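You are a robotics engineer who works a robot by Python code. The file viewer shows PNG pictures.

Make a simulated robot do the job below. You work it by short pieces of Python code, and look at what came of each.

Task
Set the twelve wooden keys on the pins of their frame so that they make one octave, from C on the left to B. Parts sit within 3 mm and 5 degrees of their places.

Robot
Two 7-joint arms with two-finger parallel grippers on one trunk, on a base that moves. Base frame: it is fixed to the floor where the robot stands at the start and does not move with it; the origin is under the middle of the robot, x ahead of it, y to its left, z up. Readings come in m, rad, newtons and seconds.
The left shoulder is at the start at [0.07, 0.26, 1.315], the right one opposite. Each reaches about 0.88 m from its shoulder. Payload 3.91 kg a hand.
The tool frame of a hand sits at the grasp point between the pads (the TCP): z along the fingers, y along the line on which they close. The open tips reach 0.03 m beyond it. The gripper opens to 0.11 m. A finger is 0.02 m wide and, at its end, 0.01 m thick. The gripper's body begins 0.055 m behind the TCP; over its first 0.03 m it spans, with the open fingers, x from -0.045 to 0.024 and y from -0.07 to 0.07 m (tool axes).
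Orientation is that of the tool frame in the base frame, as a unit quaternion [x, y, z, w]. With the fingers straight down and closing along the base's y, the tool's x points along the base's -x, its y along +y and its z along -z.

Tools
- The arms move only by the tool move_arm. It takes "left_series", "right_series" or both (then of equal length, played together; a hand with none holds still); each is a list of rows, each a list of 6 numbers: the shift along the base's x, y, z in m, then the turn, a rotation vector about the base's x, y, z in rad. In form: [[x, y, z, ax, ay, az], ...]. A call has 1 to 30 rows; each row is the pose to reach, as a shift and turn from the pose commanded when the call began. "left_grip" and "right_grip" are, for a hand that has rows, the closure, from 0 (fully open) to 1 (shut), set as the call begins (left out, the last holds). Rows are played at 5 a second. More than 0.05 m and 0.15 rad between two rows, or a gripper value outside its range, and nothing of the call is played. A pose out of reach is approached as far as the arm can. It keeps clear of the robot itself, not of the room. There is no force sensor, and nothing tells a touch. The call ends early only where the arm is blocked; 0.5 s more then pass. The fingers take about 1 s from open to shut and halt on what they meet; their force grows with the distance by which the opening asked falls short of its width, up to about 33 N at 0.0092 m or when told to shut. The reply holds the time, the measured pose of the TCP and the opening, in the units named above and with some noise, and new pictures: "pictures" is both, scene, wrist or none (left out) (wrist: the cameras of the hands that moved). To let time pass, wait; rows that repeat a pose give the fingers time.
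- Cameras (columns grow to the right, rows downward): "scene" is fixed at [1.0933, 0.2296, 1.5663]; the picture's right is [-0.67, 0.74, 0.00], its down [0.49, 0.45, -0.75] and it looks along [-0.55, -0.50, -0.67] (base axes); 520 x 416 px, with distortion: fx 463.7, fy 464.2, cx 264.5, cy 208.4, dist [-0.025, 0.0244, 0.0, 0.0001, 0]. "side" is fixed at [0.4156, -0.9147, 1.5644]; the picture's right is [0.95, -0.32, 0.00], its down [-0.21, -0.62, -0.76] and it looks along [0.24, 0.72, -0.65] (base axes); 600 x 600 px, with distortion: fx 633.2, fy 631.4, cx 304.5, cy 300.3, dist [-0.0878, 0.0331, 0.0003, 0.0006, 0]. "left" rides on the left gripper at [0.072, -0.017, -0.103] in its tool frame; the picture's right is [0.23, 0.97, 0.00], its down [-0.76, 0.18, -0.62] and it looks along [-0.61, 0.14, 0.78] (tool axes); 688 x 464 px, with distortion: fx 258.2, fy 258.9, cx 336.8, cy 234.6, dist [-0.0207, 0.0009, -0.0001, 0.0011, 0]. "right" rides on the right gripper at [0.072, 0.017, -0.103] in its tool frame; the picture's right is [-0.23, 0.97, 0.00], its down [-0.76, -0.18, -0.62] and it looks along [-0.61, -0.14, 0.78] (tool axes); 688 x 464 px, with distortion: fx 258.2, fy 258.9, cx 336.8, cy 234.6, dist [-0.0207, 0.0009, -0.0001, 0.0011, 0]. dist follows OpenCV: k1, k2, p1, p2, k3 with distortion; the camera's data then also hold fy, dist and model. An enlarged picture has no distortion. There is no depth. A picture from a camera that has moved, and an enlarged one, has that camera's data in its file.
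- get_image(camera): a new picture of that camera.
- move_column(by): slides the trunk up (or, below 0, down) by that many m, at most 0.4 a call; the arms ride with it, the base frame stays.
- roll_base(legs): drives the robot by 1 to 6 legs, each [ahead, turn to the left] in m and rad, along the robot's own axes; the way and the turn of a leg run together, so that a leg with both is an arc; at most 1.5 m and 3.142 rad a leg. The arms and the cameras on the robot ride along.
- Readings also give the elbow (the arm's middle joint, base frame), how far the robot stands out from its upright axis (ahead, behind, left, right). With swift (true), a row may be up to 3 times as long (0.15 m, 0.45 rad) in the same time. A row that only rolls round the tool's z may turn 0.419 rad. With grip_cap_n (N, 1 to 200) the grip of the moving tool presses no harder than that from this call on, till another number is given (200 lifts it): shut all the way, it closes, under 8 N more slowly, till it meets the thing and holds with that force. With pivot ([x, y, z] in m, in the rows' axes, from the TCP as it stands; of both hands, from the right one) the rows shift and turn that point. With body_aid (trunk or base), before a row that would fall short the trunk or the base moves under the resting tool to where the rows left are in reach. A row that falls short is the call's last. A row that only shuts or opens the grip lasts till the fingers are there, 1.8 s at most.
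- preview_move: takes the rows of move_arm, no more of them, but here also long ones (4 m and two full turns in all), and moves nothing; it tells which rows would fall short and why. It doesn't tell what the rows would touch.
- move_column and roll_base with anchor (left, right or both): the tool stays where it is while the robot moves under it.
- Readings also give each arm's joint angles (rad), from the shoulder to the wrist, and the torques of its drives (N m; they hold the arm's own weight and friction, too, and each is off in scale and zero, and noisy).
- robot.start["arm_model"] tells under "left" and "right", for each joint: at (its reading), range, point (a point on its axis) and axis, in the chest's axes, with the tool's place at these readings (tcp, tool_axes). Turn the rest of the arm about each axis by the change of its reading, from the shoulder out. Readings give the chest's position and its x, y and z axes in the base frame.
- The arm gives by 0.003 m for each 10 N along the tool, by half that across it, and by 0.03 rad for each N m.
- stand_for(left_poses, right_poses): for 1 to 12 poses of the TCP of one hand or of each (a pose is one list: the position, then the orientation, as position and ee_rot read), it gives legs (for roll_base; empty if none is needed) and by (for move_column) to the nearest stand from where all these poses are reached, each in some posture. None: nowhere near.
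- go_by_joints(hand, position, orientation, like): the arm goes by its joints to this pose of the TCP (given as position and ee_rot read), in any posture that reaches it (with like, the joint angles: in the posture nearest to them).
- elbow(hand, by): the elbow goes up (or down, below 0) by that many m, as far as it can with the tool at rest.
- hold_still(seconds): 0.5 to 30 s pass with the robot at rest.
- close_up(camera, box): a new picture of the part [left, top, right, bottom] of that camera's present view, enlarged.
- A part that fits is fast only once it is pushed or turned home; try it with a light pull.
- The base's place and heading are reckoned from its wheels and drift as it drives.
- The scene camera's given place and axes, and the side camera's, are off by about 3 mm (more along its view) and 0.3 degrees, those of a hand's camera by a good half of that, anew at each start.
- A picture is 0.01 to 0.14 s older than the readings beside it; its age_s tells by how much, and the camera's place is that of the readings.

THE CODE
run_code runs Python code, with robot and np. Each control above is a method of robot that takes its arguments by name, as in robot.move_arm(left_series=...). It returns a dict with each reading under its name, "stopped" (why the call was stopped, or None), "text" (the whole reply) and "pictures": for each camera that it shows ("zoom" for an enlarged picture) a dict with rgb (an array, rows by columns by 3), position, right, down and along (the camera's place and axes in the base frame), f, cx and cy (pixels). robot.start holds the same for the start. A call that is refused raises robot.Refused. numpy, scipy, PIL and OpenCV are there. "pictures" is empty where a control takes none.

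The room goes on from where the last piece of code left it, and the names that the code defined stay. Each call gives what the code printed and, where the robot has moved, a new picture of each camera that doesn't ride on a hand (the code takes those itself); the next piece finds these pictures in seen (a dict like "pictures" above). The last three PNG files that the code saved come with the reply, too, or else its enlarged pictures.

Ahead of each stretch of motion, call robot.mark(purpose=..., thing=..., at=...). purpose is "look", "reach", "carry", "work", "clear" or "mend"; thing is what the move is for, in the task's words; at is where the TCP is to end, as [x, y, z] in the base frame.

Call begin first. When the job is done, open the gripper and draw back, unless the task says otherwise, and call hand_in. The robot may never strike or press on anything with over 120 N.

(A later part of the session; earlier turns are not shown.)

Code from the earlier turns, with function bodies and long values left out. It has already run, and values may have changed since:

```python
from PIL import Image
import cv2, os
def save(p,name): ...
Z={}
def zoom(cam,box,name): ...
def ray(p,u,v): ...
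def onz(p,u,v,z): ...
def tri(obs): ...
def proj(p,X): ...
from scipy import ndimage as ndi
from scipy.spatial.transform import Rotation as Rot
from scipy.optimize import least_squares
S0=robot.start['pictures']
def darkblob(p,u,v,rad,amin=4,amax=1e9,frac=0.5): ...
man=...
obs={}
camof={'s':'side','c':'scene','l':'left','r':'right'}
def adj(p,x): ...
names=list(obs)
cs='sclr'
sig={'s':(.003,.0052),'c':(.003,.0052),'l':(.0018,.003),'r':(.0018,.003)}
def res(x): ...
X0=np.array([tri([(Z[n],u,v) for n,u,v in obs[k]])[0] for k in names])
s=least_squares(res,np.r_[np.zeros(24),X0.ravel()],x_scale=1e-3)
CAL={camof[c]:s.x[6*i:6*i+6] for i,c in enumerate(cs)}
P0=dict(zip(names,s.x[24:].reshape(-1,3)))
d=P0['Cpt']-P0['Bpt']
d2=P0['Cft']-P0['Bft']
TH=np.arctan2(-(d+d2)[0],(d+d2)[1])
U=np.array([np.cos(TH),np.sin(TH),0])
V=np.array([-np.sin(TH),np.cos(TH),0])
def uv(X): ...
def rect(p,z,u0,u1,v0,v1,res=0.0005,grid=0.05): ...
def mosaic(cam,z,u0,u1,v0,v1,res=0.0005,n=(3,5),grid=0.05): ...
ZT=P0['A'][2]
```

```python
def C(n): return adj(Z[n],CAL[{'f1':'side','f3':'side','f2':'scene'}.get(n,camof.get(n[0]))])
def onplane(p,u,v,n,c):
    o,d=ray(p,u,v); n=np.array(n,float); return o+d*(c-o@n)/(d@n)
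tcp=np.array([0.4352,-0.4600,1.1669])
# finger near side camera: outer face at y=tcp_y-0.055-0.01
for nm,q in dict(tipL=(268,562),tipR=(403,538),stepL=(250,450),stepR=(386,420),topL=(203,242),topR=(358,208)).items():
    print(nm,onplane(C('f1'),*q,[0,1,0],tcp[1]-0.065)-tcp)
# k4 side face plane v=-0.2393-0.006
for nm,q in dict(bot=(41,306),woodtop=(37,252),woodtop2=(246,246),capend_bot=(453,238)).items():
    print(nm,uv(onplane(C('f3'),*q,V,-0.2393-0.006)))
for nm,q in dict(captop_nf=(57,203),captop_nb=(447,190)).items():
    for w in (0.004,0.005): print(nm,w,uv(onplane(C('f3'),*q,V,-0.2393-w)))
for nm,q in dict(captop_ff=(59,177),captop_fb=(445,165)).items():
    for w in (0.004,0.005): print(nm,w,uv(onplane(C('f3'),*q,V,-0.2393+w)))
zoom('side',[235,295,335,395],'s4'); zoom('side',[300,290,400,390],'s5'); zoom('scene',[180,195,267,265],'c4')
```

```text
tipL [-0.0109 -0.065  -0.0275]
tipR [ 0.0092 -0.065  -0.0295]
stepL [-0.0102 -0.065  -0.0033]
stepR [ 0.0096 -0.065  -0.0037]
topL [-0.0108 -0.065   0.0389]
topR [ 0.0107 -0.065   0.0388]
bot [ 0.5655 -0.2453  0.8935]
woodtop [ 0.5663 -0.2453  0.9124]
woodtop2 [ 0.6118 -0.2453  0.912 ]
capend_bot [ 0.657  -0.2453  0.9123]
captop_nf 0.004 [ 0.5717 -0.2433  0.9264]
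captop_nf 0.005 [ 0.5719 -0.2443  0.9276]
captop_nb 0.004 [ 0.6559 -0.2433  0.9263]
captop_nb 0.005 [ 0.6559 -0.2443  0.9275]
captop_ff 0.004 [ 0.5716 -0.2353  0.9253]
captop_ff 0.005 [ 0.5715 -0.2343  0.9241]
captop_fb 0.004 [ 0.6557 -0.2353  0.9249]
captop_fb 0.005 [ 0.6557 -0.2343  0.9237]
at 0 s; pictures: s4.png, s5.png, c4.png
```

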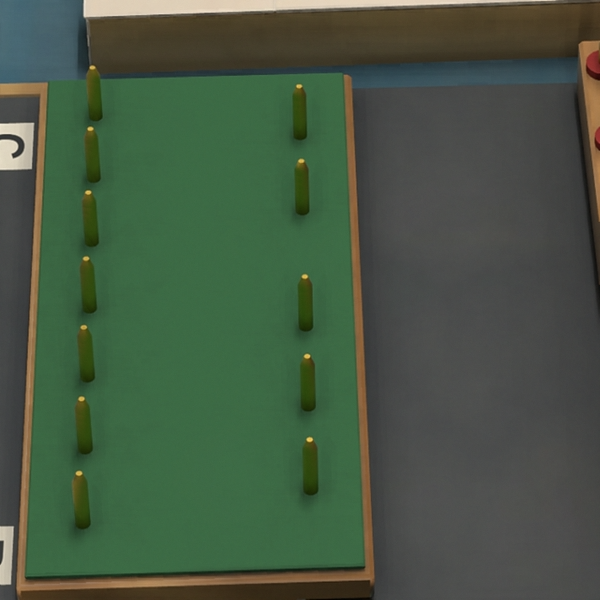

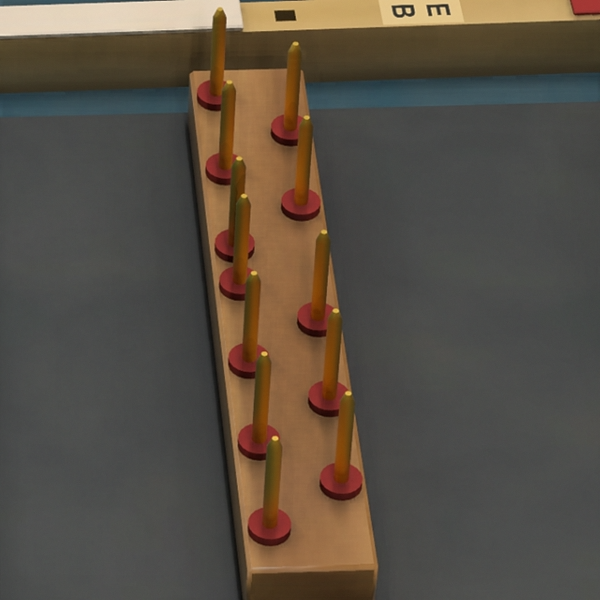

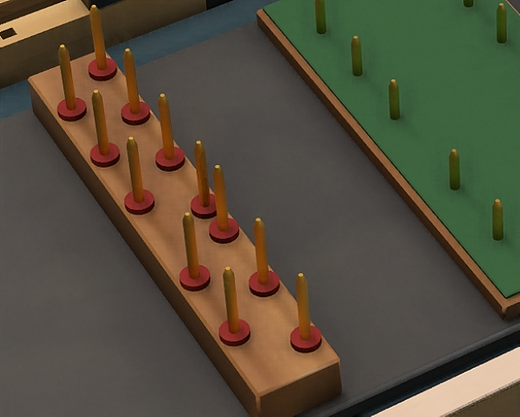

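```python
def brightspot(p,u,v,rad=4):
    g=p['rgb'].astype(float); g=g[...,0]+g[...,1]
    u0,v0=int(round(u)),int(round(v)); w=g[v0-rad:v0+rad+1,u0-rad:u0+rad+1]
    w=cv2.GaussianBlur(w,(0,0),0.6); t=np.clip(w-(np.median(w)+0.6*(w.max()-np.median(w))),0,None)
    yy,xx=np.mgrid[-rad:rad+1,-rad:rad+1]
    return u0+(t*xx).sum()/t.sum(), v0+(t*yy).sum()/t.sum()
NOTES=['C','C#','D','D#','E','F','F#','G','G#','A','A#','B']
sb={'C':(219,10),'C#':(295,44),'D':(229,82),'D#':(306,117),'E':(239,158),'F':(243,196),'F#':(323,231),'G':(253,273),'G#':(336,311),'A':(264,353),'A#':(348,394),'B':(275,438)}
cb={'C':(301,275),'C#':(228,268),'D':(259,220),'D#':(187,214),'E':(217,166),'F':(198,142),'F#':(131,139),'G':(162,95),'G#':(96,91),'A':(128,50),'A#':(62,46),'B':(94,7)}
PB={}
for n in NOTES:
    a=brightspot(Z['s5'],*sb[n]); b=brightspot(Z['c4'],*cb[n],3)
    X,e=tri([(C('s5'),*a),(C('c4'),*b)]); PB[n]=uv(X); print(n,PB[n],round(e[0]*1e3,2))
for n,a,b in [('Bfelt',(269.5,525),(102,68)),('Cfelt',(216,94),(305.5,337)),('A#felt',(341,480),(71.5,108))]:
    print(n,uv(tri([(C('s5'),*a),(C('c4'),*b)])[0]))
sf={'C':(92,67),'D':(90,129),'E':(88,193),'F':(85.5,259),'G':(83.5,327),'A':(81,399),'B':(79,473),'C#':(299,87),'D#':(301,161),'F#':(304.5,277),'G#':(307,356),'A#':(309.5,440)}
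for n,b in {'C#':(497,201),'D#':(454,151),'F#':(393,81),'G#':(356,38)}.items():
    print(n,uv(tri([(C('s4'),*brightspot(Z['s4'],*sf[n])),(C('c4'),*brightspot(Z['c4'],*b,3))])[0]))
print('felt corner',uv(tri([(C('s4'),364,565),(C('c4'),261,10)])[0]))
PF={n:uv(onz(C('s4'),*brightspot(Z['s4'],*sf[n]),0.9283)) for n in NOTES}
for n in NOTES: print(n,PF[n])
print('back felt',uv(tri([(C('s2'),540,369),(C('c1'),130,323)])[0]),uv(tri([(C('s2'),504,370),(C('c1'),160,313)])[0]))
```

```text
C [ 0.7334 -0.0212  0.949 ] 0.14
C# [ 0.7515 -0.0359  0.9487] 0.07
D [ 0.7336 -0.05    0.9487] 0.05
D# [ 0.7515 -0.0641  0.9487] 0.07
E [ 0.7336 -0.0785  0.9487] 0.06
F [ 0.7336 -0.092   0.9488] 0.08
F# [ 0.7516 -0.1054  0.9487] 0.08
G [ 0.7336 -0.1189  0.9487] 0.08
G# [ 0.7516 -0.1324  0.9487] 0.03
A [ 0.7337 -0.1458  0.9487] 0.07
A# [ 0.7517 -0.1592  0.9486] 0.08
B [ 0.7337 -0.1727  0.9487] 0.08
Bfelt [ 0.7336 -0.1727  0.9199]
Cfelt [ 0.7334 -0.0216  0.92  ]
A#felt [ 0.7515 -0.1592  0.9198]
C# [ 0.6535 -0.0359  0.9281]
D# [ 0.6535 -0.0642  0.928 ]
F# [ 0.6536 -0.1055  0.9281]
G# [ 0.6537 -0.1324  0.9281]
felt corner [ 0.6658 -0.1822  0.9098]
C [ 0.6007 -0.0266  0.9283]
C# [ 0.6536 -0.0362  0.9283]
D [ 0.6008 -0.0502  0.9283]
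D# [ 0.6536 -0.0645  0.9283]
E [ 0.6008 -0.0737  0.9283]
F [ 0.6008 -0.0972  0.9283]
F# [ 0.6537 -0.1058  0.9283]
G [ 0.6008 -0.1207  0.9283]
G# [ 0.6538 -0.1327  0.9283]
A [ 0.6009 -0.1443  0.9283]
A# [ 0.6538 -0.1596  0.9283]
B [ 0.6009 -0.1678  0.9283]
back felt [ 0.8706 -0.183   0.9191] [ 0.8498 -0.1824  0.9184]
at 0 s; pictures: none, as the robot has not moved
```

```python
import time
RW=np.stack([U,V,[0,0,1.]],1)   # frame axes (u,v,z) -> base
def W(q): return np.array(q,float)@RW.T
DW=dict(hw=.0062,back=.1415,front=-.159,headb=-.108,wend=-.012,wt=.0018,hh=.0112,whw=.0062,f0=.078,f1=.098,fw=.005,ft=.001,ha=.0027,hb=.0022,H=.019)
DB=dict(hw=.0058,back=.124,front=-.121,capb=-.030,f0=.060,f1=.080,fw=.005,ft=.001,ha=.0027,hb=.0022,H=.019)
OFF={'CF':-.005,'EB':.005,'D':0,'G':-.0016,'A':.0017}
def rectedges(a0,a1,b0,b1,c,pol,tag,ends=(1,1),w=1,m=0.0012):
    E=[((a0+m,b0,c),(a1-m,b0,c),(0,1,0),pol,tag,w),((a0+m,b1,c),(a1-m,b1,c),(0,-1,0),pol,tag,w)]
    if ends[0]: E.append(((a0,b0+m,c),(a0,b1-m,c),(1,0,0),pol,tag,w))
    if ends[1]: E.append(((a1,b0+m,c),(a1,b1-m,c),(-1,0,0),pol,tag,w))
    return E
def kedges(kind,d=None,off=None):
    if kind=='k':
        d=d or DB
        E=rectedges(d['capb']+.008,d['back'],-d['hw'],d['hw'],0,1,'wood',(0,1))
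    else:
        d=d or DW; o=OFF[kind] if off is None else off
        E=rectedges(d['wend']+.002,d['back'],-d['hw'],d['hw'],0,1,'wood',(0,1))
        E+=rectedges(d['headb']+.008,d['wend'],-d['whw'],d['whw'],d['wt'],1,'tail',(0,0))
        E+=rectedges(d['front'],d['headb'],o-d['hh'],o+d['hh'],d['wt'],1,'head',(1,0))
    E+=rectedges(-d['ha'],d['ha'],-d['hb'],d['hb'],0,-1,'hole',m=.0009)
    E+=rectedges(d['f0'],d['f1'],-d['fw'],d['fw'],d['ft'],-1,'felt')[2:]
    return E
def ksamples(kind,d=None,off=None):
    E0=kedges(kind); E=kedges(kind,d,off); P=[];T=[];N=[];pol=[];tag=[]
    for e0,e in zip(E0,E):
        a,b=np.array(e[0]),np.array(e[1]); L=np.linalg.norm(np.subtract(e0[1],e0[0])); n=max(4,int(round(L/0.003,3)))
        for t in np.linspace(0,1,n):
            P.append(a+(b-a)*t);T.append((b-a)/np.linalg.norm(b-a));N.append(e[2]);pol.append(e[3]);tag.append(e[4])
    return np.array(P),np.array(T),np.array(N,float),np.array(pol),np.array(tag)
# key pose: [u,v,z of hole top, roll, pitch, yaw] in the frame's axes
def kR(x): return Rot.from_euler('xyz',x[3:6]).as_matrix()
def kpts(x,P): return W(np.array(P)@kR(x).T+x[:3])
def zooms(x,kind,cams=('side','scene'),rng=None):
    out=[]; d=DB if kind=='k' else DW
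    lo,hi=rng or ((-0.04 if kind=='k' else d['front']),d['back']); n=int(np.ceil((hi-lo)/0.11))
    for cam in cams:
        base=adj(S0[cam],CAL[cam]); H,Wd=base['rgb'].shape[:2]; bw,bh=Wd/6,H/6
        for a in lo+(np.arange(n)+.5)*(hi-lo)/n:
            c=proj(base,kpts(x,[[a,0,-.005]]))[0]
            l=int(np.clip(c[0]-bw/2,0,Wd-bw-1)); t=int(np.clip(c[1]-bh/2,0,H-bh-1))
            p=adj(robot.close_up(camera=cam,box=[l,t,l+int(np.ceil(bw)),t+int(np.ceil(bh))])['pictures']['zoom'],CAL[cam]); p['cam']=cam
            p['g']=cv2.GaussianBlur(p['rgb'][...,1].astype(np.float32),(0,0),0.8); out.append(p)
    return out
def findedges(p,x,S,R,skip=None,thr=5):
    P,T,N,pol,tag=S
    q=proj(p,kpts(x,P)); t=proj(p,kpts(x,P+T*1e-3))-q; t/=np.linalg.norm(t,axis=1)[:,None]
    n=np.stack([-t[:,1],t[:,0]],1); n*=np.sign(((proj(p,kpts(x,P+N*1e-3))-q)*n).sum(1))[:,None]
    H,Wd=p['g'].shape; ok=(q[:,0]>R+4)&(q[:,0]<Wd-R-5)&(q[:,1]>R+4)&(q[:,1]<H-R-5)
    if skip is not None: ok&=~skip(P,p)
    s=np.arange(-R-1,R+1.01,0.5); pr=0
    for k in (-1.5,0,1.5):
        g=(q[:,None]+s[None,:,None]*n[:,None]+k*t[:,None]).astype(np.float32); pr=pr+cv2.remap(p['g'],g[...,0],g[...,1],cv2.INTER_LINEAR)/3
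    dd=(pr[:,2:]-pr[:,:-2])*pol[:,None]; ss=s[1:-1]
    j=np.argmax(dd*np.exp(-.5*(ss/(R*1.0))**2),1); ii=np.arange(len(P))
    for _ in range(3):
        j=np.clip(j,1,len(ss)-2); j=j+(dd[ii,j+1]>dd[ii,j])*1-((dd[ii,j-1]>dd[ii,j])&(dd[ii,j+1]<=dd[ii,j]))*1
    ok&=(j>0)&(j<len(ss)-1); j=np.clip(j,1,len(ss)-2)
    a,b,c=dd[ii,j-1],dd[ii,j],dd[ii,j+1]; ok&=b>thr
    o=ss[j]+0.25*np.clip((a-c)/np.minimum(a-2*b+c,-1e-6),-2,2)
    i=np.nonzero(ok)[0]; return i,(q+o[:,None]*n)[i],n[i]
def fitkey(x0,kind,pics,skip=None,Rs=(10,6,3,2),sroll=0.002,ret=False):
    S=ksamples(kind); x=np.array(x0,float); x0=x.copy()
    for R in Rs:
        M=[findedges(p,x,S,R,skip) for p in pics]
        def f(y):
            X=kpts(y,S[0]); r=[((proj(p,X[i])-q)*n).sum(1) for p,(i,q,n) in zip(pics,M)]
            return np.r_[np.concatenate(r),np.repeat((y[3]-x0[3])/sroll*0.2,25)]
        s=least_squares(f,x,loss='cauchy',f_scale=max(0.5,R/5),x_scale=[1e-3]*3+[1e-2]*3); x=s.x
    r=s.fun[:-25]; info=(len(r),round(float(np.median(abs(r))),2),round(float(np.mean(abs(r)<1)),2))
    return (x,info,M) if ret else (x,info)
def show(x,kind,pics,name,extra=None,cols=3,sc=0.75):
    ims=[]
    for p in pics:
        im=p['rgb'].copy()
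        for q in proj(p,kpts(x,ksamples(kind)[0])): cv2.circle(im,(int(round(q[0])),int(round(q[1]))),1,(255,0,255),-1)
        if extra is not None:
            for q in proj(p,extra): cv2.drawMarker(im,(int(round(q[0])),int(round(q[1]))),(0,255,255),0,7)
        h=im.shape[0]; t=np.zeros((417,600,3),np.uint8); o=(h-417)//2; t[:,:im.shape[1]]=im[o:o+417,:600]; ims.append(cv2.resize(t,None,fx=sc,fy=sc,interpolation=cv2.INTER_AREA))
    while len(ims)%cols: ims.append(ims[0]*0)
    Image.fromarray(np.vstack([np.hstack(ims[i:i+cols]) for i in range(0,len(ims),cols)])).save(name)
KIND={k:('k' if k[0]=='k' else k.rstrip('12')) for k in man}
KP={};PIC={};MM={}
t0=time.time()
for k in man:
    x=np.r_[uv(P0[k]),0,0,{'CF2':np.pi,'D':np.pi+0.022}.get(k,0)]
    PIC[k]=zooms(x,KIND[k]); KP[k],info,MM[k]=fitkey(x,KIND[k],PIC[k],Rs=(5,3,2),ret=True); print(k,KP[k],info)
print(time.time()-t0)
show(KP['A'],'A',PIC['A'],'a.png')
```

```text
k1 [ 0.7256  0.1849  0.9116  0.0005  0.0049 -0.0016] (376, 0.09, 1.0)
CF1 [0.7546 0.1651 0.9113 0.0014 0.0025 0.0023] (627, 0.2, 0.98)
CF2 [ 0.7196  0.1097  0.9115 -0.0019 -0.006   3.1345] (574, 0.18, 0.96)
k2 [0.7512 0.0853 0.9115 0.0005 0.0042 0.001 ] (388, 0.12, 1.0)
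G [ 0.7494  0.0626  0.9114  0.0022  0.003  -0.007 ] (615, 0.17, 0.97)
EB1 [0.7557 0.0194 0.9113 0.0016 0.0024 0.0149] (617, 0.16, 0.98)
k3 [ 0.7515 -0.2169  0.9116  0.0005  0.0048  0.0011] (366, 0.13, 1.0)
k4 [ 0.6871 -0.2397  0.9119  0.0006  0.0051  0.0008] (353, 0.12, 1.0)
A [ 0.7608 -0.2688  0.9114 -0.0003  0.0027  0.0014] (608, 0.13, 0.98)
D [ 0.7413 -0.3106  0.9115  0.0007 -0.0059  3.1683] (629, 0.15, 0.98)
k5 [ 0.7516 -0.3412  0.9116  0.0002  0.0045  0.0001] (375, 0.11, 0.99)
EB2 [ 0.7218 -0.3785  0.9116 -0.0008  0.0033 -0.0138] (591, 0.18, 0.97)
68.27550292015076
at 0 s; pictures: a.png
```

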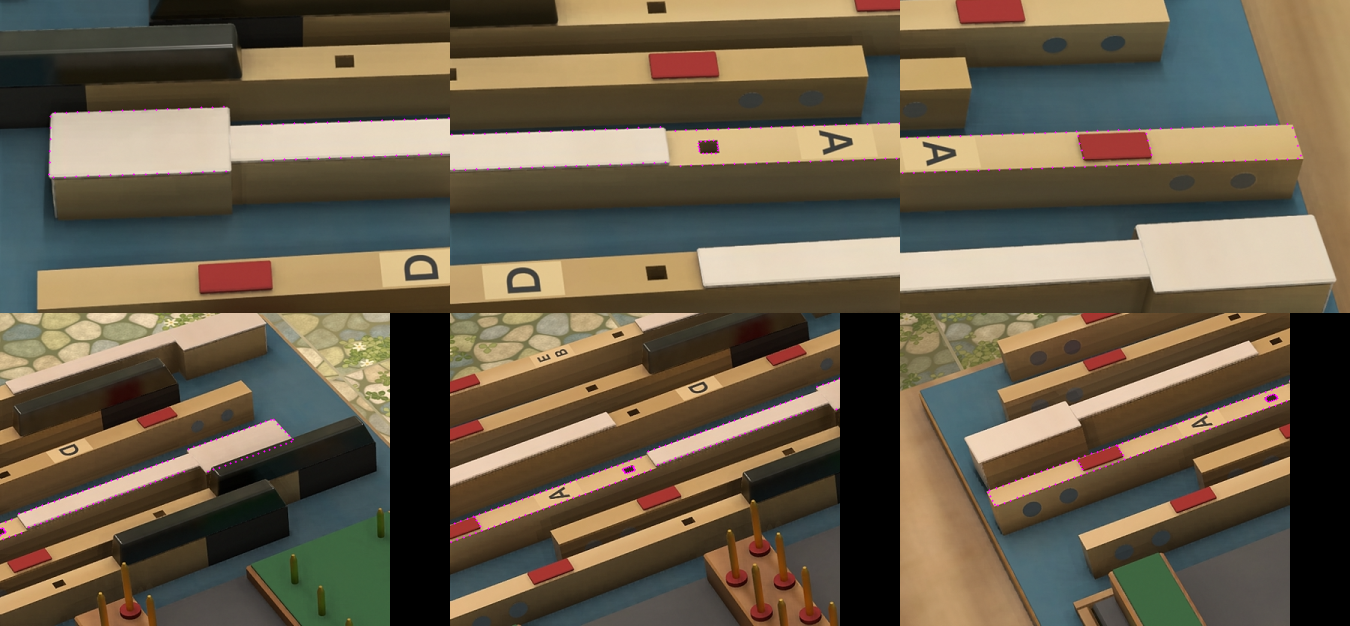

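```python
ks=list(man); fw=['hw','back','front','wt','hh','whw','f0','f1','ha','hb']; fb=['hw','back','f0','f1','ha','hb']; fo=list(OFF)
def unp(y):
    dw=dict(DW);db=dict(DB); i=0
    for n in fw: dw[n]=y[i];i+=1
    for n in fb: db[n]=y[i];i+=1
    of=dict(zip(fo,y[i:i+5])); i+=5
    return dw,db,of,y[i:i+3],y[i+3:].reshape(-1,3)
def pose_of(g,q):
    Rg=Rot.from_rotvec([g[1],g[2],0]); c=np.array([0.73,-0.1,g[0]])
    return np.r_[Rg.apply([q[0]-c[0],q[1]-c[1],0])+c,(Rg*Rot.from_rotvec([0,0,q[2]])).as_euler('xyz')]
def f(y):
    dw,db,of,g,Q=unp(y); r=[]
    for k,q in zip(ks,Q):
        kd=KIND[k]; X=kpts(pose_of(g,q),ksamples(kd,db if kd=='k' else dw,of.get(kd))[0])
        r+=[((proj(p,X[i])-qq)*n).sum(1) for p,(i,qq,n) in zip(PIC[k],MM[k])]
    return np.concatenate(r)
y0=np.r_[[DW[n] for n in fw],[DB[n] for n in fb],[OFF[n] for n in fo],0.9116,0,0.0045,np.array([KP[k][[0,1,5]] for k in ks]).ravel()]
s=least_squares(f,y0,loss='cauchy',f_scale=.4,x_scale=1e-3,max_nfev=12)
dw,db,of,g,Q=unp(s.x); print({a:round(b,5) for a,b in dw.items()},{a:round(b,5) for a,b in db.items()},of,g,np.median(abs(s.fun)))
for k,q in zip(ks,Q): print(k,q)
print(robot.stand_for(right_poses=[list(W([0.79,0.165,0.93]))+list((Rot.from_rotvec([0,0,TH])*Rot.from_quat([0,1,0,0])).as_quat()),list(W([0.76,-0.378,0.93]))+list((Rot.from_rotvec([0,0,TH])*Rot.from_quat([0,1,0,0])).as_quat())]))
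```

```text
{'hw': np.float64(0.00618), 'back': np.float64(0.14168), 'front': np.float64(-0.15926), 'headb': -0.108, 'wend': -0.012, 'wt': np.float64(0.00151), 'hh': np.float64(0.01122), 'whw': np.float64(0.00619), 'f0': np.float64(0.07784), 'f1': np.float64(0.09794), 'fw': 0.005, 'ft': 0.001, 'ha': np.float64(0.00278), 'hb': np.float64(0.00225), 'H': 0.019} {'hw': np.float64(0.00584), 'back': np.float64(0.12393), 'front': -0.121, 'capb': -0.03, 'f0': np.float64(0.05984), 'f1': np.float64(0.08), 'fw': 0.005, 'ft': 0.001, 'ha': np.float64(0.00275), 'hb': np.float64(0.00224), 'H': 0.019} {'CF': np.float64(-0.005083636993126922), 'EB': np.float64(0.005024002999531041), 'D': np.float64(-6.135072204219151e-06), 'G': np.float64(-0.0017210017666585244), 'A': np.float64(0.001633770018356679)} [ 0.9116 -0.0002  0.0044] 0.11989997146721991
k1 [ 0.7257  0.1849 -0.0015]
CF1 [0.7546 0.1651 0.0021]
CF2 [0.7195 0.1097 3.1343]
k2 [0.7513 0.0853 0.001 ]
G [ 0.7494  0.0626 -0.0073]
EB1 [0.7557 0.0194 0.0149]
k3 [ 0.7516 -0.2169  0.0011]
k4 [ 0.6872 -0.2397  0.0006]
A [ 0.7609 -0.2688  0.0013]
D [ 0.7412 -0.3106  3.1682]
k5 [ 0.7517 -0.3412  0.0001]
EB2 [ 0.722  -0.3786 -0.0139]
{'stopped': None, 'text': 'legs: [[0.0, 0.321], [0.2372, 0.0], [0.0, -0.321]]\nby: 0.0', 'legs': [[0.0, 0.321], [0.2372, 0.0], [0.0, -0.321]], 'by': 0.0, 'pictures': {}}
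at 0 s; pictures: scene, side
```

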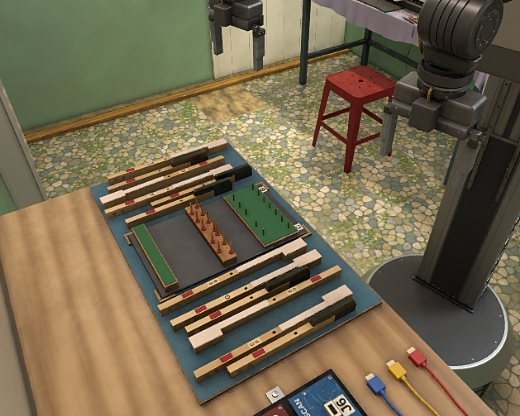

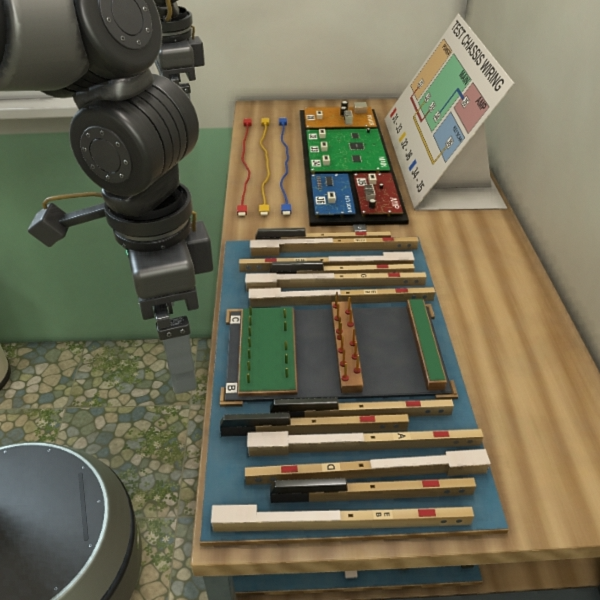

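```python
DW.update(dw);DB.update(db);OFF.update(CF=-.00505,EB=.00505,D=0,G=-.00168,A=.00168)
Gr=Rot.from_rotvec(W([-g[1],-g[2],0])); cG=W([0.73,-0.1,g[0]])
CAL0=dict(CAL)
for cam in ['side','scene']:
    p0=np.array(S0[cam]['position']); x=CAL0[cam]
    CAL[cam]=np.r_[Gr.apply(p0+x[:3]-cG)+cG-p0,(Gr*Rot.from_rotvec(x[3:])).as_rotvec()]
ZT=g[0]
KP={k:np.array([q[0],q[1],ZT,0,0,q[2]]) for k,q in zip(ks,Q)}
for n in NOTES:
    PB[n]=uv(tri([(C('s5'),*brightspot(Z['s5'],*sb[n])),(C('c4'),*brightspot(Z['c4'],*cb[n],3))])[0])
zf=np.mean([tri([(C('s4'),*brightspot(Z['s4'],*sf[n])),(C('c4'),*brightspot(Z['c4'],*b,3))])[0][2] for n,b in {'C#':(497,201),'D#':(454,151),'F#':(393,81),'G#':(356,38)}.items()])
PF={n:uv(onz(C('s4'),*brightspot(Z['s4'],*sf[n]),zf)) for n in NOTES}
WK={'C':'CF','D':'D','E':'EB','F':'CF','G':'G','A':'A','B':'EB'}
for n in NOTES:
    o=OFF[WK[n]] if n in WK else 0; d=PB[n]-PF[n]; print(n,PB[n],PF[n],'yaw',round((d[1]+o)/d[0],4))
print('sign',onz(adj(S0['side'],CAL['side']),415,210,0.885),'base edge',[onz(adj(S0['side'],CAL['side']),132,510,z) for z in (0.2,0.3)])
RSTD=Rot.from_quat([0,1,0,0])
def toolR(yaw): return Rot.from_rotvec([0,0,TH+yaw])*RSTD
def prev(seq,dx,dz):
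    p0=robot.start['right_position']; rows=[]
    for q,yaw in seq:
        rows.append(list(W(q)-[dx,0,dz]-p0)+[0,0,TH+yaw])
    return robot.preview_move(right_series=rows)['text']
pi=np.pi
seq=[([0.766,-0.31,0.932],0),([0.766,-0.31,1.02],0),([0.73,-0.18,1.02],pi/2),([0.708,-0.05,1.02],pi),([0.708,-0.05,0.96],pi),([0.70,-0.378,0.932],pi),([0.64,-0.24,0.945],pi),([0.73,0.165,0.932],pi),([0.68,0.185,0.945],pi),([0.73,0.11,1.0],pi/2),([0.745,0.11,0.932],0)]
for dx,dz in [(0.17,0),(0.17,-0.1),(0.14,-0.1)]: print(dx,dz,prev(seq,dx,dz))
```

```text
C [ 0.7333 -0.0212  0.9491] [ 0.6006 -0.0266  0.9277] yaw 0.0026
C# [ 0.7514 -0.0359  0.9488] [ 0.6535 -0.0359  0.9277] yaw -0.0001
D [ 0.7334 -0.05    0.9488] [ 0.6007 -0.0501  0.9277] yaw 0.0012
D# [ 0.7514 -0.0641  0.9488] [ 0.6536 -0.0642  0.9277] yaw 0.0012
E [ 0.7334 -0.0785  0.9487] [ 0.6007 -0.0737  0.9277] yaw 0.0013
F [ 0.7335 -0.092   0.9488] [ 0.6007 -0.0972  0.9277] yaw 0.0007
F# [ 0.7514 -0.1055  0.9488] [ 0.6537 -0.1055  0.9277] yaw 0.0007
G [ 0.7335 -0.1189  0.9487] [ 0.6008 -0.1207  0.9277] yaw 0.0009
G# [ 0.7515 -0.1324  0.9488] [ 0.6537 -0.1325  0.9277] yaw 0.0009
A [ 0.7335 -0.1458  0.9487] [ 0.6008 -0.1443  0.9277] yaw 0.0016
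A# [ 0.7515 -0.1592  0.9487] [ 0.6537 -0.1594  0.9277] yaw 0.0013
B [ 0.7336 -0.1727  0.9487] [ 0.6008 -0.1678  0.9277] yaw 0.0013
sign [0.9674 0.0352 0.885 ] base edge [array([ 0.282, -0.009,  0.2  ]), array([ 0.2916, -0.0752,  0.3   ])]
0.17 0 right hand would fall short: row 4, 5, 6, 8, 9, 10, 11 (row 4: joint 1, 2 at its end (1 is at the shoulder); short by 0.048 m and 0.576 rad; another posture of the arm reaches the last pose; with body_aid the robot looks for a place from which the rows are in reach)
0.17 -0.1 right hand would fall short: row 5, 8, 9, 10, 11 (row 5: joint 1, 2 at its end (1 is at the shoulder); short by 0.041 m and 0.0 rad; another posture of the arm reaches the last pose; with body_aid the robot looks for a place from which the rows are in reach)
0.14 -0.1 right hand would fall short: row 4, 5, 8, 9, 10, 11 (row 4: joint 1, 2 at its end (1 is at the shoulder); short by 0.014 m and 0.14 rad; another posture of the arm reaches the last pose; with body_aid the robot looks for a place from which the rows are in reach)
at 0 s; pictures: scene, side
```

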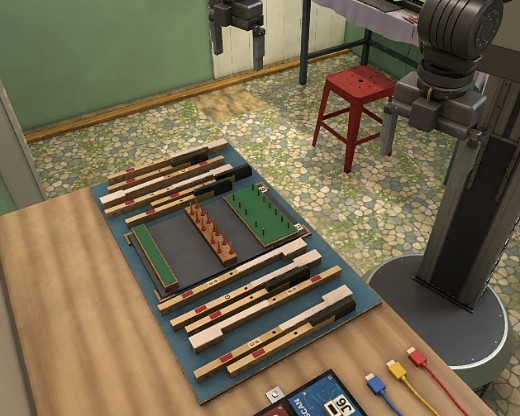

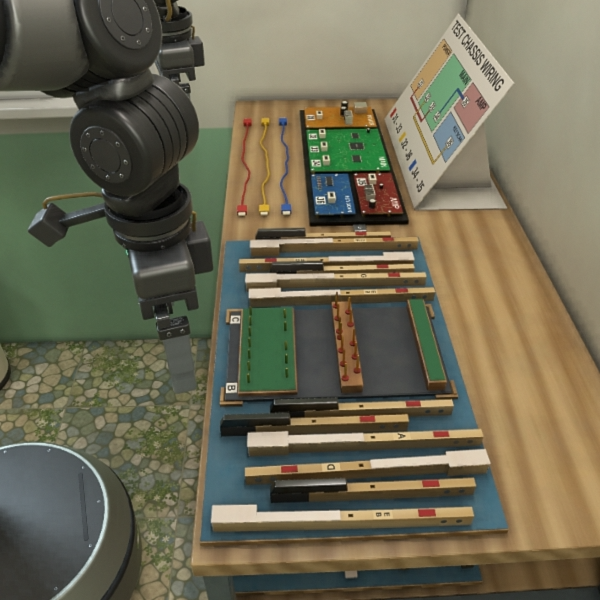

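```python
AM=robot.start['arm_model']['right']; AT=np.array(AM['at']); AP=np.array(AM['point']); AX=np.array(AM['axis']); AX/=np.linalg.norm(AX,axis=1)[:,None]; RG=np.array(AM['range'])
def fk(q):
    R=np.eye(3);t=np.zeros(3);pts=[];ax=[]
    for i in range(7):
        pts.append(R@AP[i]+t); ax.append(R@AX[i])
        Ri=Rot.from_rotvec(AX[i]*(q[i]-AT[i])).as_matrix(); t=R@(AP[i]-Ri@AP[i])+t; R=R@Ri
    return R@np.array(AM['tcp'])+t,R@np.array(AM['tool_axes']).T,np.array(pts),np.array(ax)
mid=RG.mean(1);half=(RG[:,1]-RG[:,0])/2
def ik(p,R,q0):
    q=q0.copy()
    for it in range(120):
        pp,RR,pts,ax=fk(q); e=np.r_[p-pp,Rot.from_matrix(R@RR.T).as_rotvec()*0.3]
        J=np.vstack([np.cross(ax,pp-pts).T,ax.T*0.3]); Jp=J.T@np.linalg.inv(J@J.T+1e-4*np.eye(6))
        m=half-abs(q-mid); gr=-np.sign(q-mid)*np.exp(-m/0.15)
        dq=Jp@e+(np.eye(7)-np.linalg.pinv(J)@J)@gr*(0.3 if it<100 else 0); dq*=min(1,0.25/abs(dq).max())
        q=np.clip(q+dq,RG[:,0],RG[:,1])
    return q,np.linalg.norm(e)
def stand(L,a): return np.array([L*np.sin(a)/a,L*(1-np.cos(a))/a,0])
seq=[([0.766,-0.31,0.932],0),([0.73,-0.18,1.02],pi/2),([0.708,-0.05,1.02],pi),([0.708,-0.05,0.96],pi),([0.70,-0.378,0.932],pi),([0.64,-0.24,0.945],pi),([0.73,0.165,0.932],pi),([0.68,0.185,0.945],pi),([0.73,0.11,1.0],pi/2),([0.745,0.11,0.932],0)]
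for L,a,dz in [(0.17,0.25,0),(0.17,0.4,0),(0.17,0.4,-0.1),(0.17,0.25,-0.12),(0.15,0.4,-0.15),(0.17,0.55,-0.1)]:
    b=stand(L,a)+[0,0,1.3148+dz]; Rb=Rot.from_rotvec([0,0,a]); q=AT.copy(); out=[]
    for t,yaw in seq:
        q,e=ik(Rb.inv().apply(W(t)-b),(Rb.inv()*toolR(yaw)).as_matrix(),q); m=half-abs(q-mid); out.append('%d:%.2f%s'%(m.argmin()+1,m.min(),'!' if e>1e-3 else ''))
    print(L,a,dz,'u',round(b@U,3),out)
    p0=robot.start['right_position']
    rows=[list(Rb.inv().apply(W(t)-b)+[0,0,1.3148]-p0)+[0,0,TH+yaw-a] for t,yaw in seq]
    print('   ',robot.preview_move(right_series=rows)['text'])
```

```text
0.17 0.25 0 u 0.156 ['1:0.35', '4:0.43', '1:0.18', '1:0.03', '2:0.71', '4:0.29', '1:0.00!', '1:0.00!', '1:0.00!', '1:0.00!']
    right hand would fall short: row 7, 8, 9, 10 (row 7: joint 1, 2 at its end (1 is at the shoulder); short by 0.208 m and 0.0 rad; another posture of the arm reaches the last pose; with body_aid the robot looks for a place from which the rows are in reach)
0.17 0.4 0 u 0.15 ['5:0.10', '1:0.00!', '4:0.27', '1:0.18', '2:0.63', '4:0.29', '5:0.41', '5:0.40', '5:0.34', '7:0.00!']
    right hand would fall short: row 10 (row 10: joint 5, 7 at its end (1 is at the shoulder); short by 0.005 m and 0.122 rad; another posture of the arm reaches the last pose; with body_aid the robot looks for a place from which the rows are in reach)
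0.17 0.4 -0.1 u 0.15 ['1:0.00!', '1:0.00!', '4:0.21', '4:0.23', '2:0.46', '4:0.15', '2:0.00', '1:0.00!', '2:0.15', '1:0.00!']
    right hand would fall short: row 8, 9, 10 (row 8: joint 1, 2 at its end (1 is at the shoulder); short by 0.037 m and 0.0 rad; another posture of the arm reaches the last pose; with body_aid the robot looks for a place from which the rows are in reach)
0.17 0.25 -0.12 u 0.156 ['5:0.57', '4:0.38', '2:0.27', '2:0.27', '1:0.00!', '1:0.00!', '1:0.00!', '1:0.00!', '2:0.00!', '1:0.00!']
    right hand would fall short: row 7, 8, 9, 10 (row 7: joint 1, 2 at its end (1 is at the shoulder); short by 0.081 m and 0.0 rad; another posture of the arm reaches the last pose; with body_aid the robot looks for a place from which the rows are in reach)
0.15 0.4 -0.15 u 0.132 ['2:0.51', '2:0.37', '4:0.29', '4:0.28', '2:0.41', '4:0.16', '2:0.01', '2:0.00!', '2:0.13', '1:0.00!']
    right hand would fall short: row 10 (row 10: joint 1, 7 at its end (1 is at the shoulder); short by 0.012 m and 0.262 rad; another posture of the arm reaches the last pose; with body_aid the robot looks for a place from which the rows are in reach)
0.17 0.55 -0.1 u 0.142 ['1:0.00!', '1:0.00!', '5:0.00!', '5:0.00!', '1:0.00!', '1:0.00!', '1:0.17', '2:0.14', '2:0.33', '7:0.00!']
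    right hand would fall short: row 10 (row 10: joint 1, 7 at its end (1 is at the shoulder); short by 0.013 m and 0.314 rad; another posture of the arm reaches the last pose; with body_aid the robot looks for a place from which the rows are in reach)
at 0 s; pictures: scene, side
```

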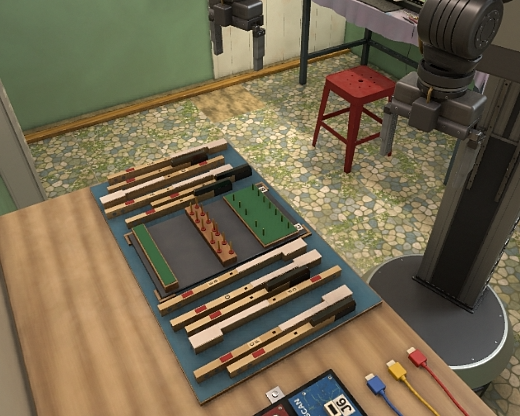

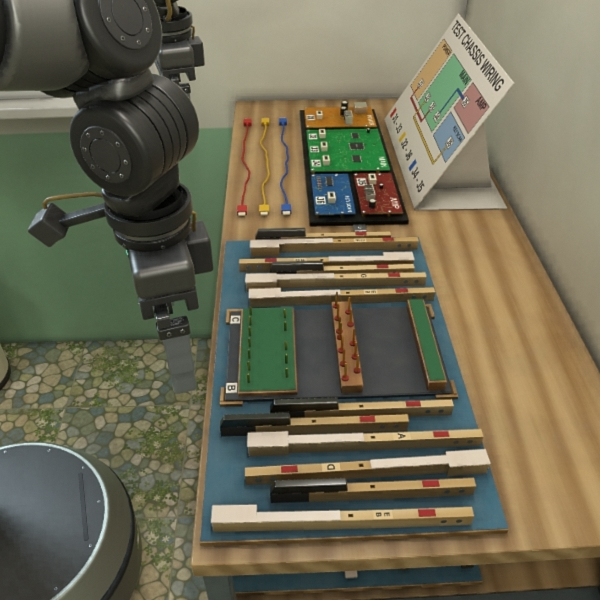

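```python
from scipy.optimize import minimize
def ik2(p,R,q0):
    def con(z):
        pp,RR,_,_=fk(z[:7]); return np.r_[p-pp,Rot.from_matrix(R@RR.T).as_rotvec()*0.3]
    def jac(z):
        pp,RR,pts,ax=fk(z[:7]); return np.c_[-np.vstack([np.cross(ax,pp-pts).T,ax.T*0.3]),np.zeros(6)]
    A=np.block([[np.eye(7),-np.ones((7,1))],[-np.eye(7),-np.ones((7,1))]]); b=np.r_[-RG[:,0],RG[:,1]]
    s=minimize(lambda z:-z[7]+0.02*np.sum((z[:7]-q0)**2),np.r_[q0,0],jac=lambda z:np.r_[0.04*(z[:7]-q0),-1],method='SLSQP',constraints=[dict(type='eq',fun=con,jac=jac),dict(type='ineq',fun=lambda z:A@z+b,jac=lambda z:A)],options=dict(maxiter=80))
    return s.x[:7],np.linalg.norm(con(s.x))
rs=np.random.RandomState(0)
for L,a,dz in [(0.17,1e-6,0),(0.17,0.25,0),(0.17,0.4,0)]:
  b=stand(L,a)+[0,0,1.3148+dz]; Rb=Rot.from_rotvec([0,0,a]); print(L,a,dz)
  for t,yaw in [seq[0],seq[3],seq[5],seq[6],seq[9]]:
    sols=[]
    for i in range(14):
        q,e=ik2(Rb.inv().apply(W(t)-b),(Rb.inv()*toolR(yaw)).as_matrix(),mid+half*rs.uniform(-.8,.8,7)); m=(half-abs(q-mid)).min()
        if e<1e-4 and m>0 and all(np.abs(q-s_[1]).max()>0.8 for s_ in sols): sols.append((m,q))
    print(' ',t,round(yaw,2))
    for m,q in sorted(sols,key=lambda s:-s[0])[:4]: print('     %.2f'%m,np.round(q,2),'elbow',np.round(fk(q)[2][3],2))
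```

```text
0.17 1e-06 0
  [0.766, -0.31, 0.932] 0
  [0.708, -0.05, 0.96] 3.14
     0.42 [ 1.7   0.53 -2.15  1.83 -1.05 -0.01 -0.02] elbow [ 0.41 -0.43  0.03]
  [0.64, -0.24, 0.945] 3.14
     0.37 [ 1.69  1.09 -2.19  2.13 -1.1  -0.21 -0.32] elbow [ 0.27 -0.58  0.01]
     0.29 [ 1.74 -0.11  2.27  2.14  0.89 -0.19 -0.04] elbow [ 0.45 -0.24  0.05]
     0.07 [-1.08  2.48  0.09  2.15 -0.38 -0.15 -0.22] elbow [ 0.35 -0.49  0.11]
  [0.73, 0.165, 0.932] 3.14
     0.36 [ 1.56 -0.04 -2.07  1.14 -1.1   0.19 -0.06] elbow [ 0.45 -0.22 -0.02]
     0.04 [ 0.61 -0.24 -0.32  1.32 -0.01 -1.96 -2.45] elbow [ 0.3  -0.16 -0.28]
  [0.745, 0.11, 0.932] 0
0.17 0.25 0
  [0.766, -0.31, 0.932] 0
     0.31 [ 1.22  1.51 -1.64  1.63 -1.16 -0.04  2.22] elbow [ 0.12 -0.64 -0.02]
     0.10 [1.97 0.68 2.46 1.71 0.41 0.18 2.9 ] elbow [ 0.34 -0.51  0.09]
     0.04 [ 1.36  0.35  1.78  1.58  1.43 -0.2  -2.97] elbow [ 0.41 -0.42 -0.08]
  [0.708, -0.05, 0.96] 3.14
     0.37 [ 1.74  0.96 -2.19  2.06 -1.09 -0.14 -0.  ] elbow [ 0.31 -0.56  0.02]
     0.22 [ 1.82 -0.18  2.34  2.08  0.81 -0.1   0.35] elbow [ 0.44 -0.21  0.07]
     0.06 [-1.09  2.5   0.25  2.09 -0.51 -0.07  0.1 ] elbow [ 0.36 -0.48  0.12]
  [0.64, -0.24, 0.945] 3.14
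     0.29 [ 0.86  1.59 -1.35  2.22 -1.16 -0.27 -0.47] elbow [ 0.09 -0.64 -0.01]
     0.29 [ 1.58  0.25  2.05  2.22  1.17 -0.27 -0.3 ] elbow [ 0.43 -0.38 -0.01]
     0.29 [-0.18  1.64 -0.37  2.22 -1.07 -0.27 -0.46] elbow [ 0.1  -0.64  0.01]
  [0.73, 0.165, 0.932] 3.14
     0.44 [ 1.62  0.38 -2.13  1.56 -1.03  0.05  0.14] elbow [ 0.43 -0.38  0.  ]
  [0.745, 0.11, 0.932] 0
0.17 0.4 0
  [0.766, -0.31, 0.932] 0
     0.72 [ 0.23  1.77 -1.05  1.68 -0.75  0.11  2.28] elbow [ 0.07 -0.64  0.05]
     0.24 [2.13 0.93 2.33 1.71 0.33 0.19 2.77] elbow [ 0.26 -0.58  0.09]
  [0.708, -0.05, 0.96] 3.14
     0.36 [ 1.67 -0.05  2.08  2.16  1.09 -0.18  0.21] elbow [ 0.45 -0.27  0.02]
     0.19 [-0.96  2.35 -0.03  2.17 -0.4  -0.14  0.04] elbow [ 0.31 -0.53  0.13]
  [0.64, -0.24, 0.945] 3.14
     0.30 [ 1.58  0.54  2.04  2.22  1.17 -0.27 -0.45] elbow [ 0.38 -0.48 -0.01]
     0.29 [ 0.    1.91 -1.06  2.23 -0.5  -0.24 -0.57] elbow [ 0.08 -0.63  0.1 ]
  [0.73, 0.165, 0.932] 3.14
     0.43 [ 1.63  0.64 -2.14  1.74 -1.04 -0.04  0.19] elbow [ 0.39 -0.46  0.  ]
  [0.745, 0.11, 0.932] 0
     0.05 [ 1.82  0.66 -2.51  1.83 -0.76  0.01 -2.95] elbow [ 0.38 -0.48  0.05]
at 0 s; pictures: none, as the robot has not moved
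```

```python
def ikfix(p,R,q0,j,val):
    q=q0.copy(); q[j]=val; fr=[i for i in range(7) if i!=j]
    for it in range(40):
        pp,RR,pts,ax=fk(q); e=np.r_[p-pp,Rot.from_matrix(R@RR.T).as_rotvec()*0.3]
        if np.linalg.norm(e)<1e-6: break
        J=np.vstack([np.cross(ax,pp-pts).T,ax.T*0.3])[:,fr]; dq=J.T@np.linalg.solve(J@J.T+1e-5*np.eye(6),e); q[fr]+=dq*min(1,0.3/abs(dq).max())
    return q,np.linalg.norm(e)
qn=np.array([1.7,0.5,-2.15,1.8,-1.05,0,0])
T={'D':[0.766,-0.31,0.932],'EB2':[0.70,-0.378,0.932],'k4':[0.64,-0.24,0.945],'F':[0.708,-0.092,0.96],'CF2':[0.745,0.11,0.932],'CF1':[0.73,0.165,0.932]}
for L,a,dz in [(0.17,1e-6,0),(0.14,1e-6,0),(0.17,0.25,0),(0.17,-0.2,0),(0.17,1e-6,-0.12),(0.17,1e-6,0.06)]:
  b=stand(L,a)+[0,0,1.3148+dz]; Rb=Rot.from_rotvec([0,0,a]); print(L,a,dz)
  for nm,t in T.items():
    o=[]
    for j5 in (-1.4,-1.2,-1.0,-0.8,-0.6):
        q,e=ikfix(Rb.inv().apply(W(t)-b),(Rb.inv()*toolR(pi)).as_matrix(),qn,4,j5); m=(half-abs(q-mid))[:6]
        o.append('j7 %5.2f j2 %5.2f m%d %5.2f'%(q[6],q[1],m.argmin()+1,m.min()) if e<1e-4 else '-'*25)
    print('  %4s'%nm,' | '.join(o))
```

```text
0.17 1e-06 0
     D j7 -0.93 j2  1.08 m5  0.07 | j7 -0.85 j2  1.08 m5  0.27 | j7 -0.76 j2  1.02 m3  0.32 | j7 -0.66 j2  0.94 m3  0.00 | j7 -0.56 j2  0.84 m3 -0.24
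   EB2 j7 -0.99 j2  1.30 m5  0.07 | j7 -0.93 j2  1.32 m5  0.27 | j7 -0.86 j2  1.26 m3  0.20 | j7 -0.78 j2  1.15 m3 -0.17 | j7 -0.70 j2  1.04 m3 -0.42
    k4 j7 -0.35 j2  1.15 m5  0.07 | j7 -0.33 j2  1.13 m5  0.27 | j7 -0.31 j2  1.05 m3  0.21 | j7 -0.28 j2  0.94 m3 -0.08 | j7 -0.26 j2  0.81 m3 -0.29
     F j7 -0.17 j2  0.72 m5  0.07 | j7 -0.13 j2  0.68 m5  0.27 | j7 -0.08 j2  0.62 m3  0.34 | j7 -0.02 j2  0.53 m3  0.11 | j7  0.04 j2  0.42 m3 -0.09
   CF2 j7 -0.28 j2  0.15 m5  0.07 | j7 -0.16 j2  0.13 m5  0.27 | j7 -0.03 j2  0.08 m3  0.39 | j7  0.10 j2  0.02 m3  0.19 | j7  0.22 j2 -0.05 m3  0.00
   CF1 j7 -0.28 j2  0.00 m5  0.07 | j7 -0.13 j2 -0.02 m5  0.27 | j7  0.01 j2 -0.06 m2  0.34 | j7  0.15 j2 -0.11 m3  0.18 | j7  0.29 j2 -0.18 m3  0.00
0.14 1e-06 0
     D j7 -1.00 j2  1.01 m5  0.07 | j7 -0.90 j2  1.00 m5  0.27 | j7 -0.79 j2  0.95 m3  0.33 | j7 -0.68 j2  0.87 m3  0.03 | j7 -0.57 j2  0.78 m3 -0.21
   EB2 j7 -1.03 j2  1.24 m5  0.07 | j7 -0.95 j2  1.25 m5  0.27 | j7 -0.87 j2  1.19 m3  0.26 | j7 -0.78 j2  1.09 m3 -0.10 | j7 -0.69 j2  0.98 m3 -0.35
    k4 j7 -0.41 j2  1.10 m5  0.07 | j7 -0.38 j2  1.08 m5  0.27 | j7 -0.34 j2  1.00 m3  0.24 | j7 -0.30 j2  0.90 m3 -0.04 | j7 -0.26 j2  0.77 m3 -0.26
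     F j7 -0.27 j2  0.68 m5  0.07 | j7 -0.21 j2  0.64 m5  0.27 | j7 -0.15 j2  0.58 m3  0.35 | j7 -0.08 j2  0.50 m3  0.12 | j7 -0.00 j2  0.40 m3 -0.09
   CF2 j7 -0.43 j2  0.09 m5  0.07 | j7 -0.28 j2  0.07 m5  0.27 | j7 -0.12 j2  0.03 m3  0.36 | j7  0.02 j2 -0.02 m3  0.16 | j7  0.16 j2 -0.08 m3 -0.02
   CF1 j7 -0.47 j2 -0.08 m5  0.07 | j7 -0.26 j2 -0.09 m5  0.27 | j7 -0.09 j2 -0.12 m2  0.28 | j7  0.08 j2 -0.16 m3  0.14 | j7  0.23 j2 -0.21 m3 -0.03
0.17 0.25 0
     D j7 -1.01 j2  1.39 m5  0.07 | j7 -0.94 j2  1.50 m5  0.27 | j7 -0.86 j2  1.44 m3 -0.14 | j7 -0.78 j2  1.32 m3 -0.51 | j7 -0.69 j2  1.20 m3 -0.68
   EB2 j7 -1.14 j2  1.29 m5  0.07 | j7 -1.08 j2  1.76 m5  0.27 | j7 -1.01 j2  1.42 m3 -2.21 | j7 -0.94 j2  1.39 m3 -1.61 | j7 -0.87 j2  1.31 m3 -1.35
    k4 j7 -0.48 j2  1.42 m5  0.07 | j7 -0.47 j2  1.60 m5  0.27 | j7 -0.46 j2  1.45 m3 -0.84 | j7 -0.45 j2  1.32 m3 -0.81 | j7 -0.43 j2  1.19 m3 -0.85
     F j7 -0.14 j2  1.15 m5  0.07 | j7 -0.11 j2  1.12 m5  0.27 | j7 -0.09 j2  1.03 m3  0.17 | j7 -0.06 j2  0.92 m3 -0.10 | j7 -0.02 j2  0.80 m3 -0.32
   CF2 j7 -0.07 j2  0.59 m5  0.07 | j7  0.01 j2  0.57 m5  0.27 | j7  0.09 j2  0.51 m3  0.39 | j7  0.17 j2  0.43 m3  0.16 | j7  0.26 j2  0.33 m3 -0.05
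   CF1 j7 -0.01 j2  0.45 m5  0.07 | j7  0.07 j2  0.43 m5  0.27 | j7  0.16 j2  0.37 m3  0.40 | j7  0.25 j2  0.29 m3  0.18 | j7  0.35 j2  0.21 m3 -0.02
0.17 -0.2 0
     D j7 -0.97 j2  0.73 m5  0.07 | j7 -0.86 j2  0.72 m5  0.27 | j7 -0.75 j2  0.67 m3  0.37 | j7 -0.63 j2  0.60 m3  0.11 | j7 -0.52 j2  0.51 m3 -0.12
   EB2 j7 -0.96 j2  0.98 m5  0.07 | j7 -0.89 j2  0.97 m5  0.27 | j7 -0.80 j2  0.91 m3  0.34 | j7 -0.71 j2  0.83 m3  0.05 | j7 -0.62 j2  0.72 m3 -0.19
    k4 j7 -0.36 j2  0.81 m5  0.07 | j7 -0.33 j2  0.78 m5  0.27 | j7 -0.29 j2  0.71 m3  0.33 | j7 -0.24 j2  0.62 m3  0.09 | j7 -0.19 j2  0.50 m3 -0.12
     F j7 -0.29 j2  0.38 m5  0.07 | j7 -0.22 j2  0.35 m5  0.27 | j7 -0.14 j2  0.30 m3  0.39 | j7 -0.06 j2  0.22 m3  0.19 | j7  0.02 j2  0.13 m3  0.00
   CF2 j7 -0.63 j2 -0.27 m5  0.07 | j7 -0.38 j2 -0.27 m2  0.13 | j7 -0.18 j2 -0.29 m2  0.11 | j7 -0.01 j2 -0.32 m2  0.08 | j7  0.15 j2 -0.36 m3 -0.04
   CF1 ------------------------- | j7 -0.42 j2 -0.50 m2 -0.09 | j7 -0.17 j2 -0.47 m2 -0.07 | j7  0.03 j2 -0.48 m2 -0.07 | j7  0.21 j2 -0.50 m2 -0.10
0.17 1e-06 -0.12
     D j7 -0.77 j2  1.11 m5  0.07 | j7 -0.71 j2  1.05 m3  0.21 | j7 -0.65 j2  0.96 m3 -0.08 | j7 -0.57 j2  0.85 m3 -0.30 | j7 -0.50 j2  0.75 m3 -0.48
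   EB2 j7 -0.83 j2  1.34 m5  0.07 | j7 -0.79 j2  1.24 m3 -0.14 | j7 -0.74 j2  1.12 m3 -0.40 | j7 -0.69 j2  1.00 m3 -0.58 | j7 -0.63 j2  0.88 m3 -0.73
    k4 j7 -0.19 j2  1.16 m5  0.07 | j7 -0.19 j2  1.08 m3  0.17 | j7 -0.19 j2  0.97 m3 -0.10 | j7 -0.18 j2  0.84 m3 -0.31 | j7 -0.18 j2  0.71 m3 -0.48
     F j7 -0.05 j2  0.72 m5  0.07 | j7 -0.02 j2  0.67 m5  0.27 | j7  0.01 j2  0.60 m3  0.23 | j7  0.05 j2  0.50 m3  0.03 | j7  0.09 j2  0.40 m3 -0.15
   CF2 j7 -0.10 j2  0.18 m5  0.07 | j7 -0.01 j2  0.15 m5  0.27 | j7  0.08 j2  0.10 m3  0.36 | j7  0.18 j2  0.04 m3  0.18 | j7  0.28 j2 -0.03 m3  0.02
   CF1 j7 -0.08 j2  0.03 m5  0.07 | j7  0.02 j2  0.00 m5  0.27 | j7  0.13 j2 -0.04 m2  0.36 | j7  0.24 j2 -0.09 m3  0.20 | j7  0.35 j2 -0.14 m3  0.05
0.17 1e-06 0.06
     D j7 -1.09 j2  1.00 m5  0.07 | j7 -0.98 j2  1.04 m5  0.27 | j7 -0.86 j2  1.01 m5  0.47 | j7 -0.74 j2  0.94 m3  0.20 | j7 -0.62 j2  0.85 m3 -0.08
   EB2 j7 -1.14 j2  1.17 m5  0.07 | j7 -1.06 j2  1.25 m5  0.27 | j7 -0.96 j2  1.25 m5  0.47 | j7 -0.86 j2  1.18 m3  0.17 | j7 -0.76 j2  1.08 m3 -0.17
    k4 j7 -0.50 j2  1.10 m5  0.07 | j7 -0.46 j2  1.11 m5  0.27 | j7 -0.42 j2  1.06 m3  0.45 | j7 -0.37 j2  0.97 m3  0.11 | j7 -0.32 j2  0.85 m3 -0.15
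     F j7 -0.30 j2  0.70 m5  0.07 | j7 -0.24 j2  0.68 m5  0.27 | j7 -0.17 j2  0.62 m3  0.42 | j7 -0.09 j2  0.53 m3  0.17 | j7 -0.02 j2  0.43 m3 -0.05
   CF2 j7 -0.47 j2  0.12 m5  0.07 | j7 -0.30 j2  0.11 m5  0.27 | j7 -0.13 j2  0.06 m3  0.43 | j7  0.02 j2  0.00 m3  0.19 | j7  0.17 j2 -0.06 m3 -0.01
   CF1 j7 -0.51 j2 -0.04 m5  0.07 | j7 -0.28 j2 -0.05 m5  0.27 | j7 -0.09 j2 -0.09 m2  0.31 | j7  0.08 j2 -0.14 m3  0.17 | j7  0.24 j2 -0.20 m3 -0.02
at 0 s; pictures: none, as the robot has not moved
```

```python
b=np.array([0.14,0,1.3148])
q,e=ikfix(W([0.766,-0.31,1.05])-b,toolR(pi).as_matrix(),qn,4,-1.2); q[6]+=pi; print(q,e); QD=q
for t in np.linspace(0,1,9):
    p,R,pts,_=fk(AT+(q-AT)*t); print(np.round(p+b,3),np.round(R[:,2],2),np.round(pts[3]+b,2))
def lin(d,rv=(0,0,0),n=None,step=0.04):
    d=np.array(d,float);rv=np.array(rv,float); n=n or int(max(np.ceil(np.linalg.norm(d)/step),np.ceil(np.linalg.norm(rv)/0.12),1))
    return [list(np.r_[d,rv]*(i+1)/n) for i in range(n)]
for d,rv in [((-0.12,0.33,0),(0,0,0)),((-0.12,0.33,0),(0,0,0.3)),((-0.12,0.33,0),(0,0,-0.3))]:
    print(robot.preview_move(left_series=lin(d,rv))['text'])
```

```text
[ 1.9909  0.9801 -2.3021  1.5483 -1.2     0.2375  2.381 ] 8.803028608079419e-08
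[ 0.575 -0.459  1.166] [ 0. -0. -1.] [ 0.36 -0.56  1.5 ]
[ 0.537 -0.545  1.166] [ 0.07  0.03 -1.  ] [ 0.29 -0.59  1.48]
[ 0.5   -0.588  1.128] [ 0.11  0.13 -0.99] [ 0.23 -0.62  1.43]
[ 0.485 -0.588  1.071] [ 0.13  0.25 -0.96] [ 0.22 -0.64  1.37]
[ 0.498 -0.555  1.017] [ 0.11  0.36 -0.93] [ 0.23 -0.64  1.32]
[ 0.53  -0.511  0.982] [ 0.06  0.41 -0.91] [ 0.28 -0.63  1.28]
[ 0.569 -0.478  0.974] [-0.    0.38 -0.93] [ 0.34 -0.61  1.28]
[ 0.61  -0.475  0.994] [-0.03  0.23 -0.97] [ 0.4  -0.59  1.32]
[ 0.649 -0.511  1.05 ] [ 0. -0. -1.] [ 0.43 -0.56  1.39]
left hand would fall short: row 5, 6, 7, 8, 9 (row 5: joint 3, 7 at its end (1 is at the shoulder); short by 0.039 m and 0.0 rad; another posture of the arm reaches the last pose; with body_aid the robot looks for a place from which the rows are in reach)
left hand would fall short: row 8, 9 (row 8: joint 3, 7 at its end (1 is at the shoulder); short by 0.031 m and 0.017 rad; the last pose is in reach with the trunk moved by -0.15 m; with body_aid the robot looks for a place from which the rows are in reach)
left hand would fall short: row 3, 4, 5, 6, 7, 8, 9 (row 3: joint 3, 7 at its end (1 is at the shoulder); short by 0.021 m and 0.017 rad; another posture of the arm reaches the last pose; with body_aid the robot looks for a place from which the rows are in reach)
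at 0 s; pictures: scene, side
```

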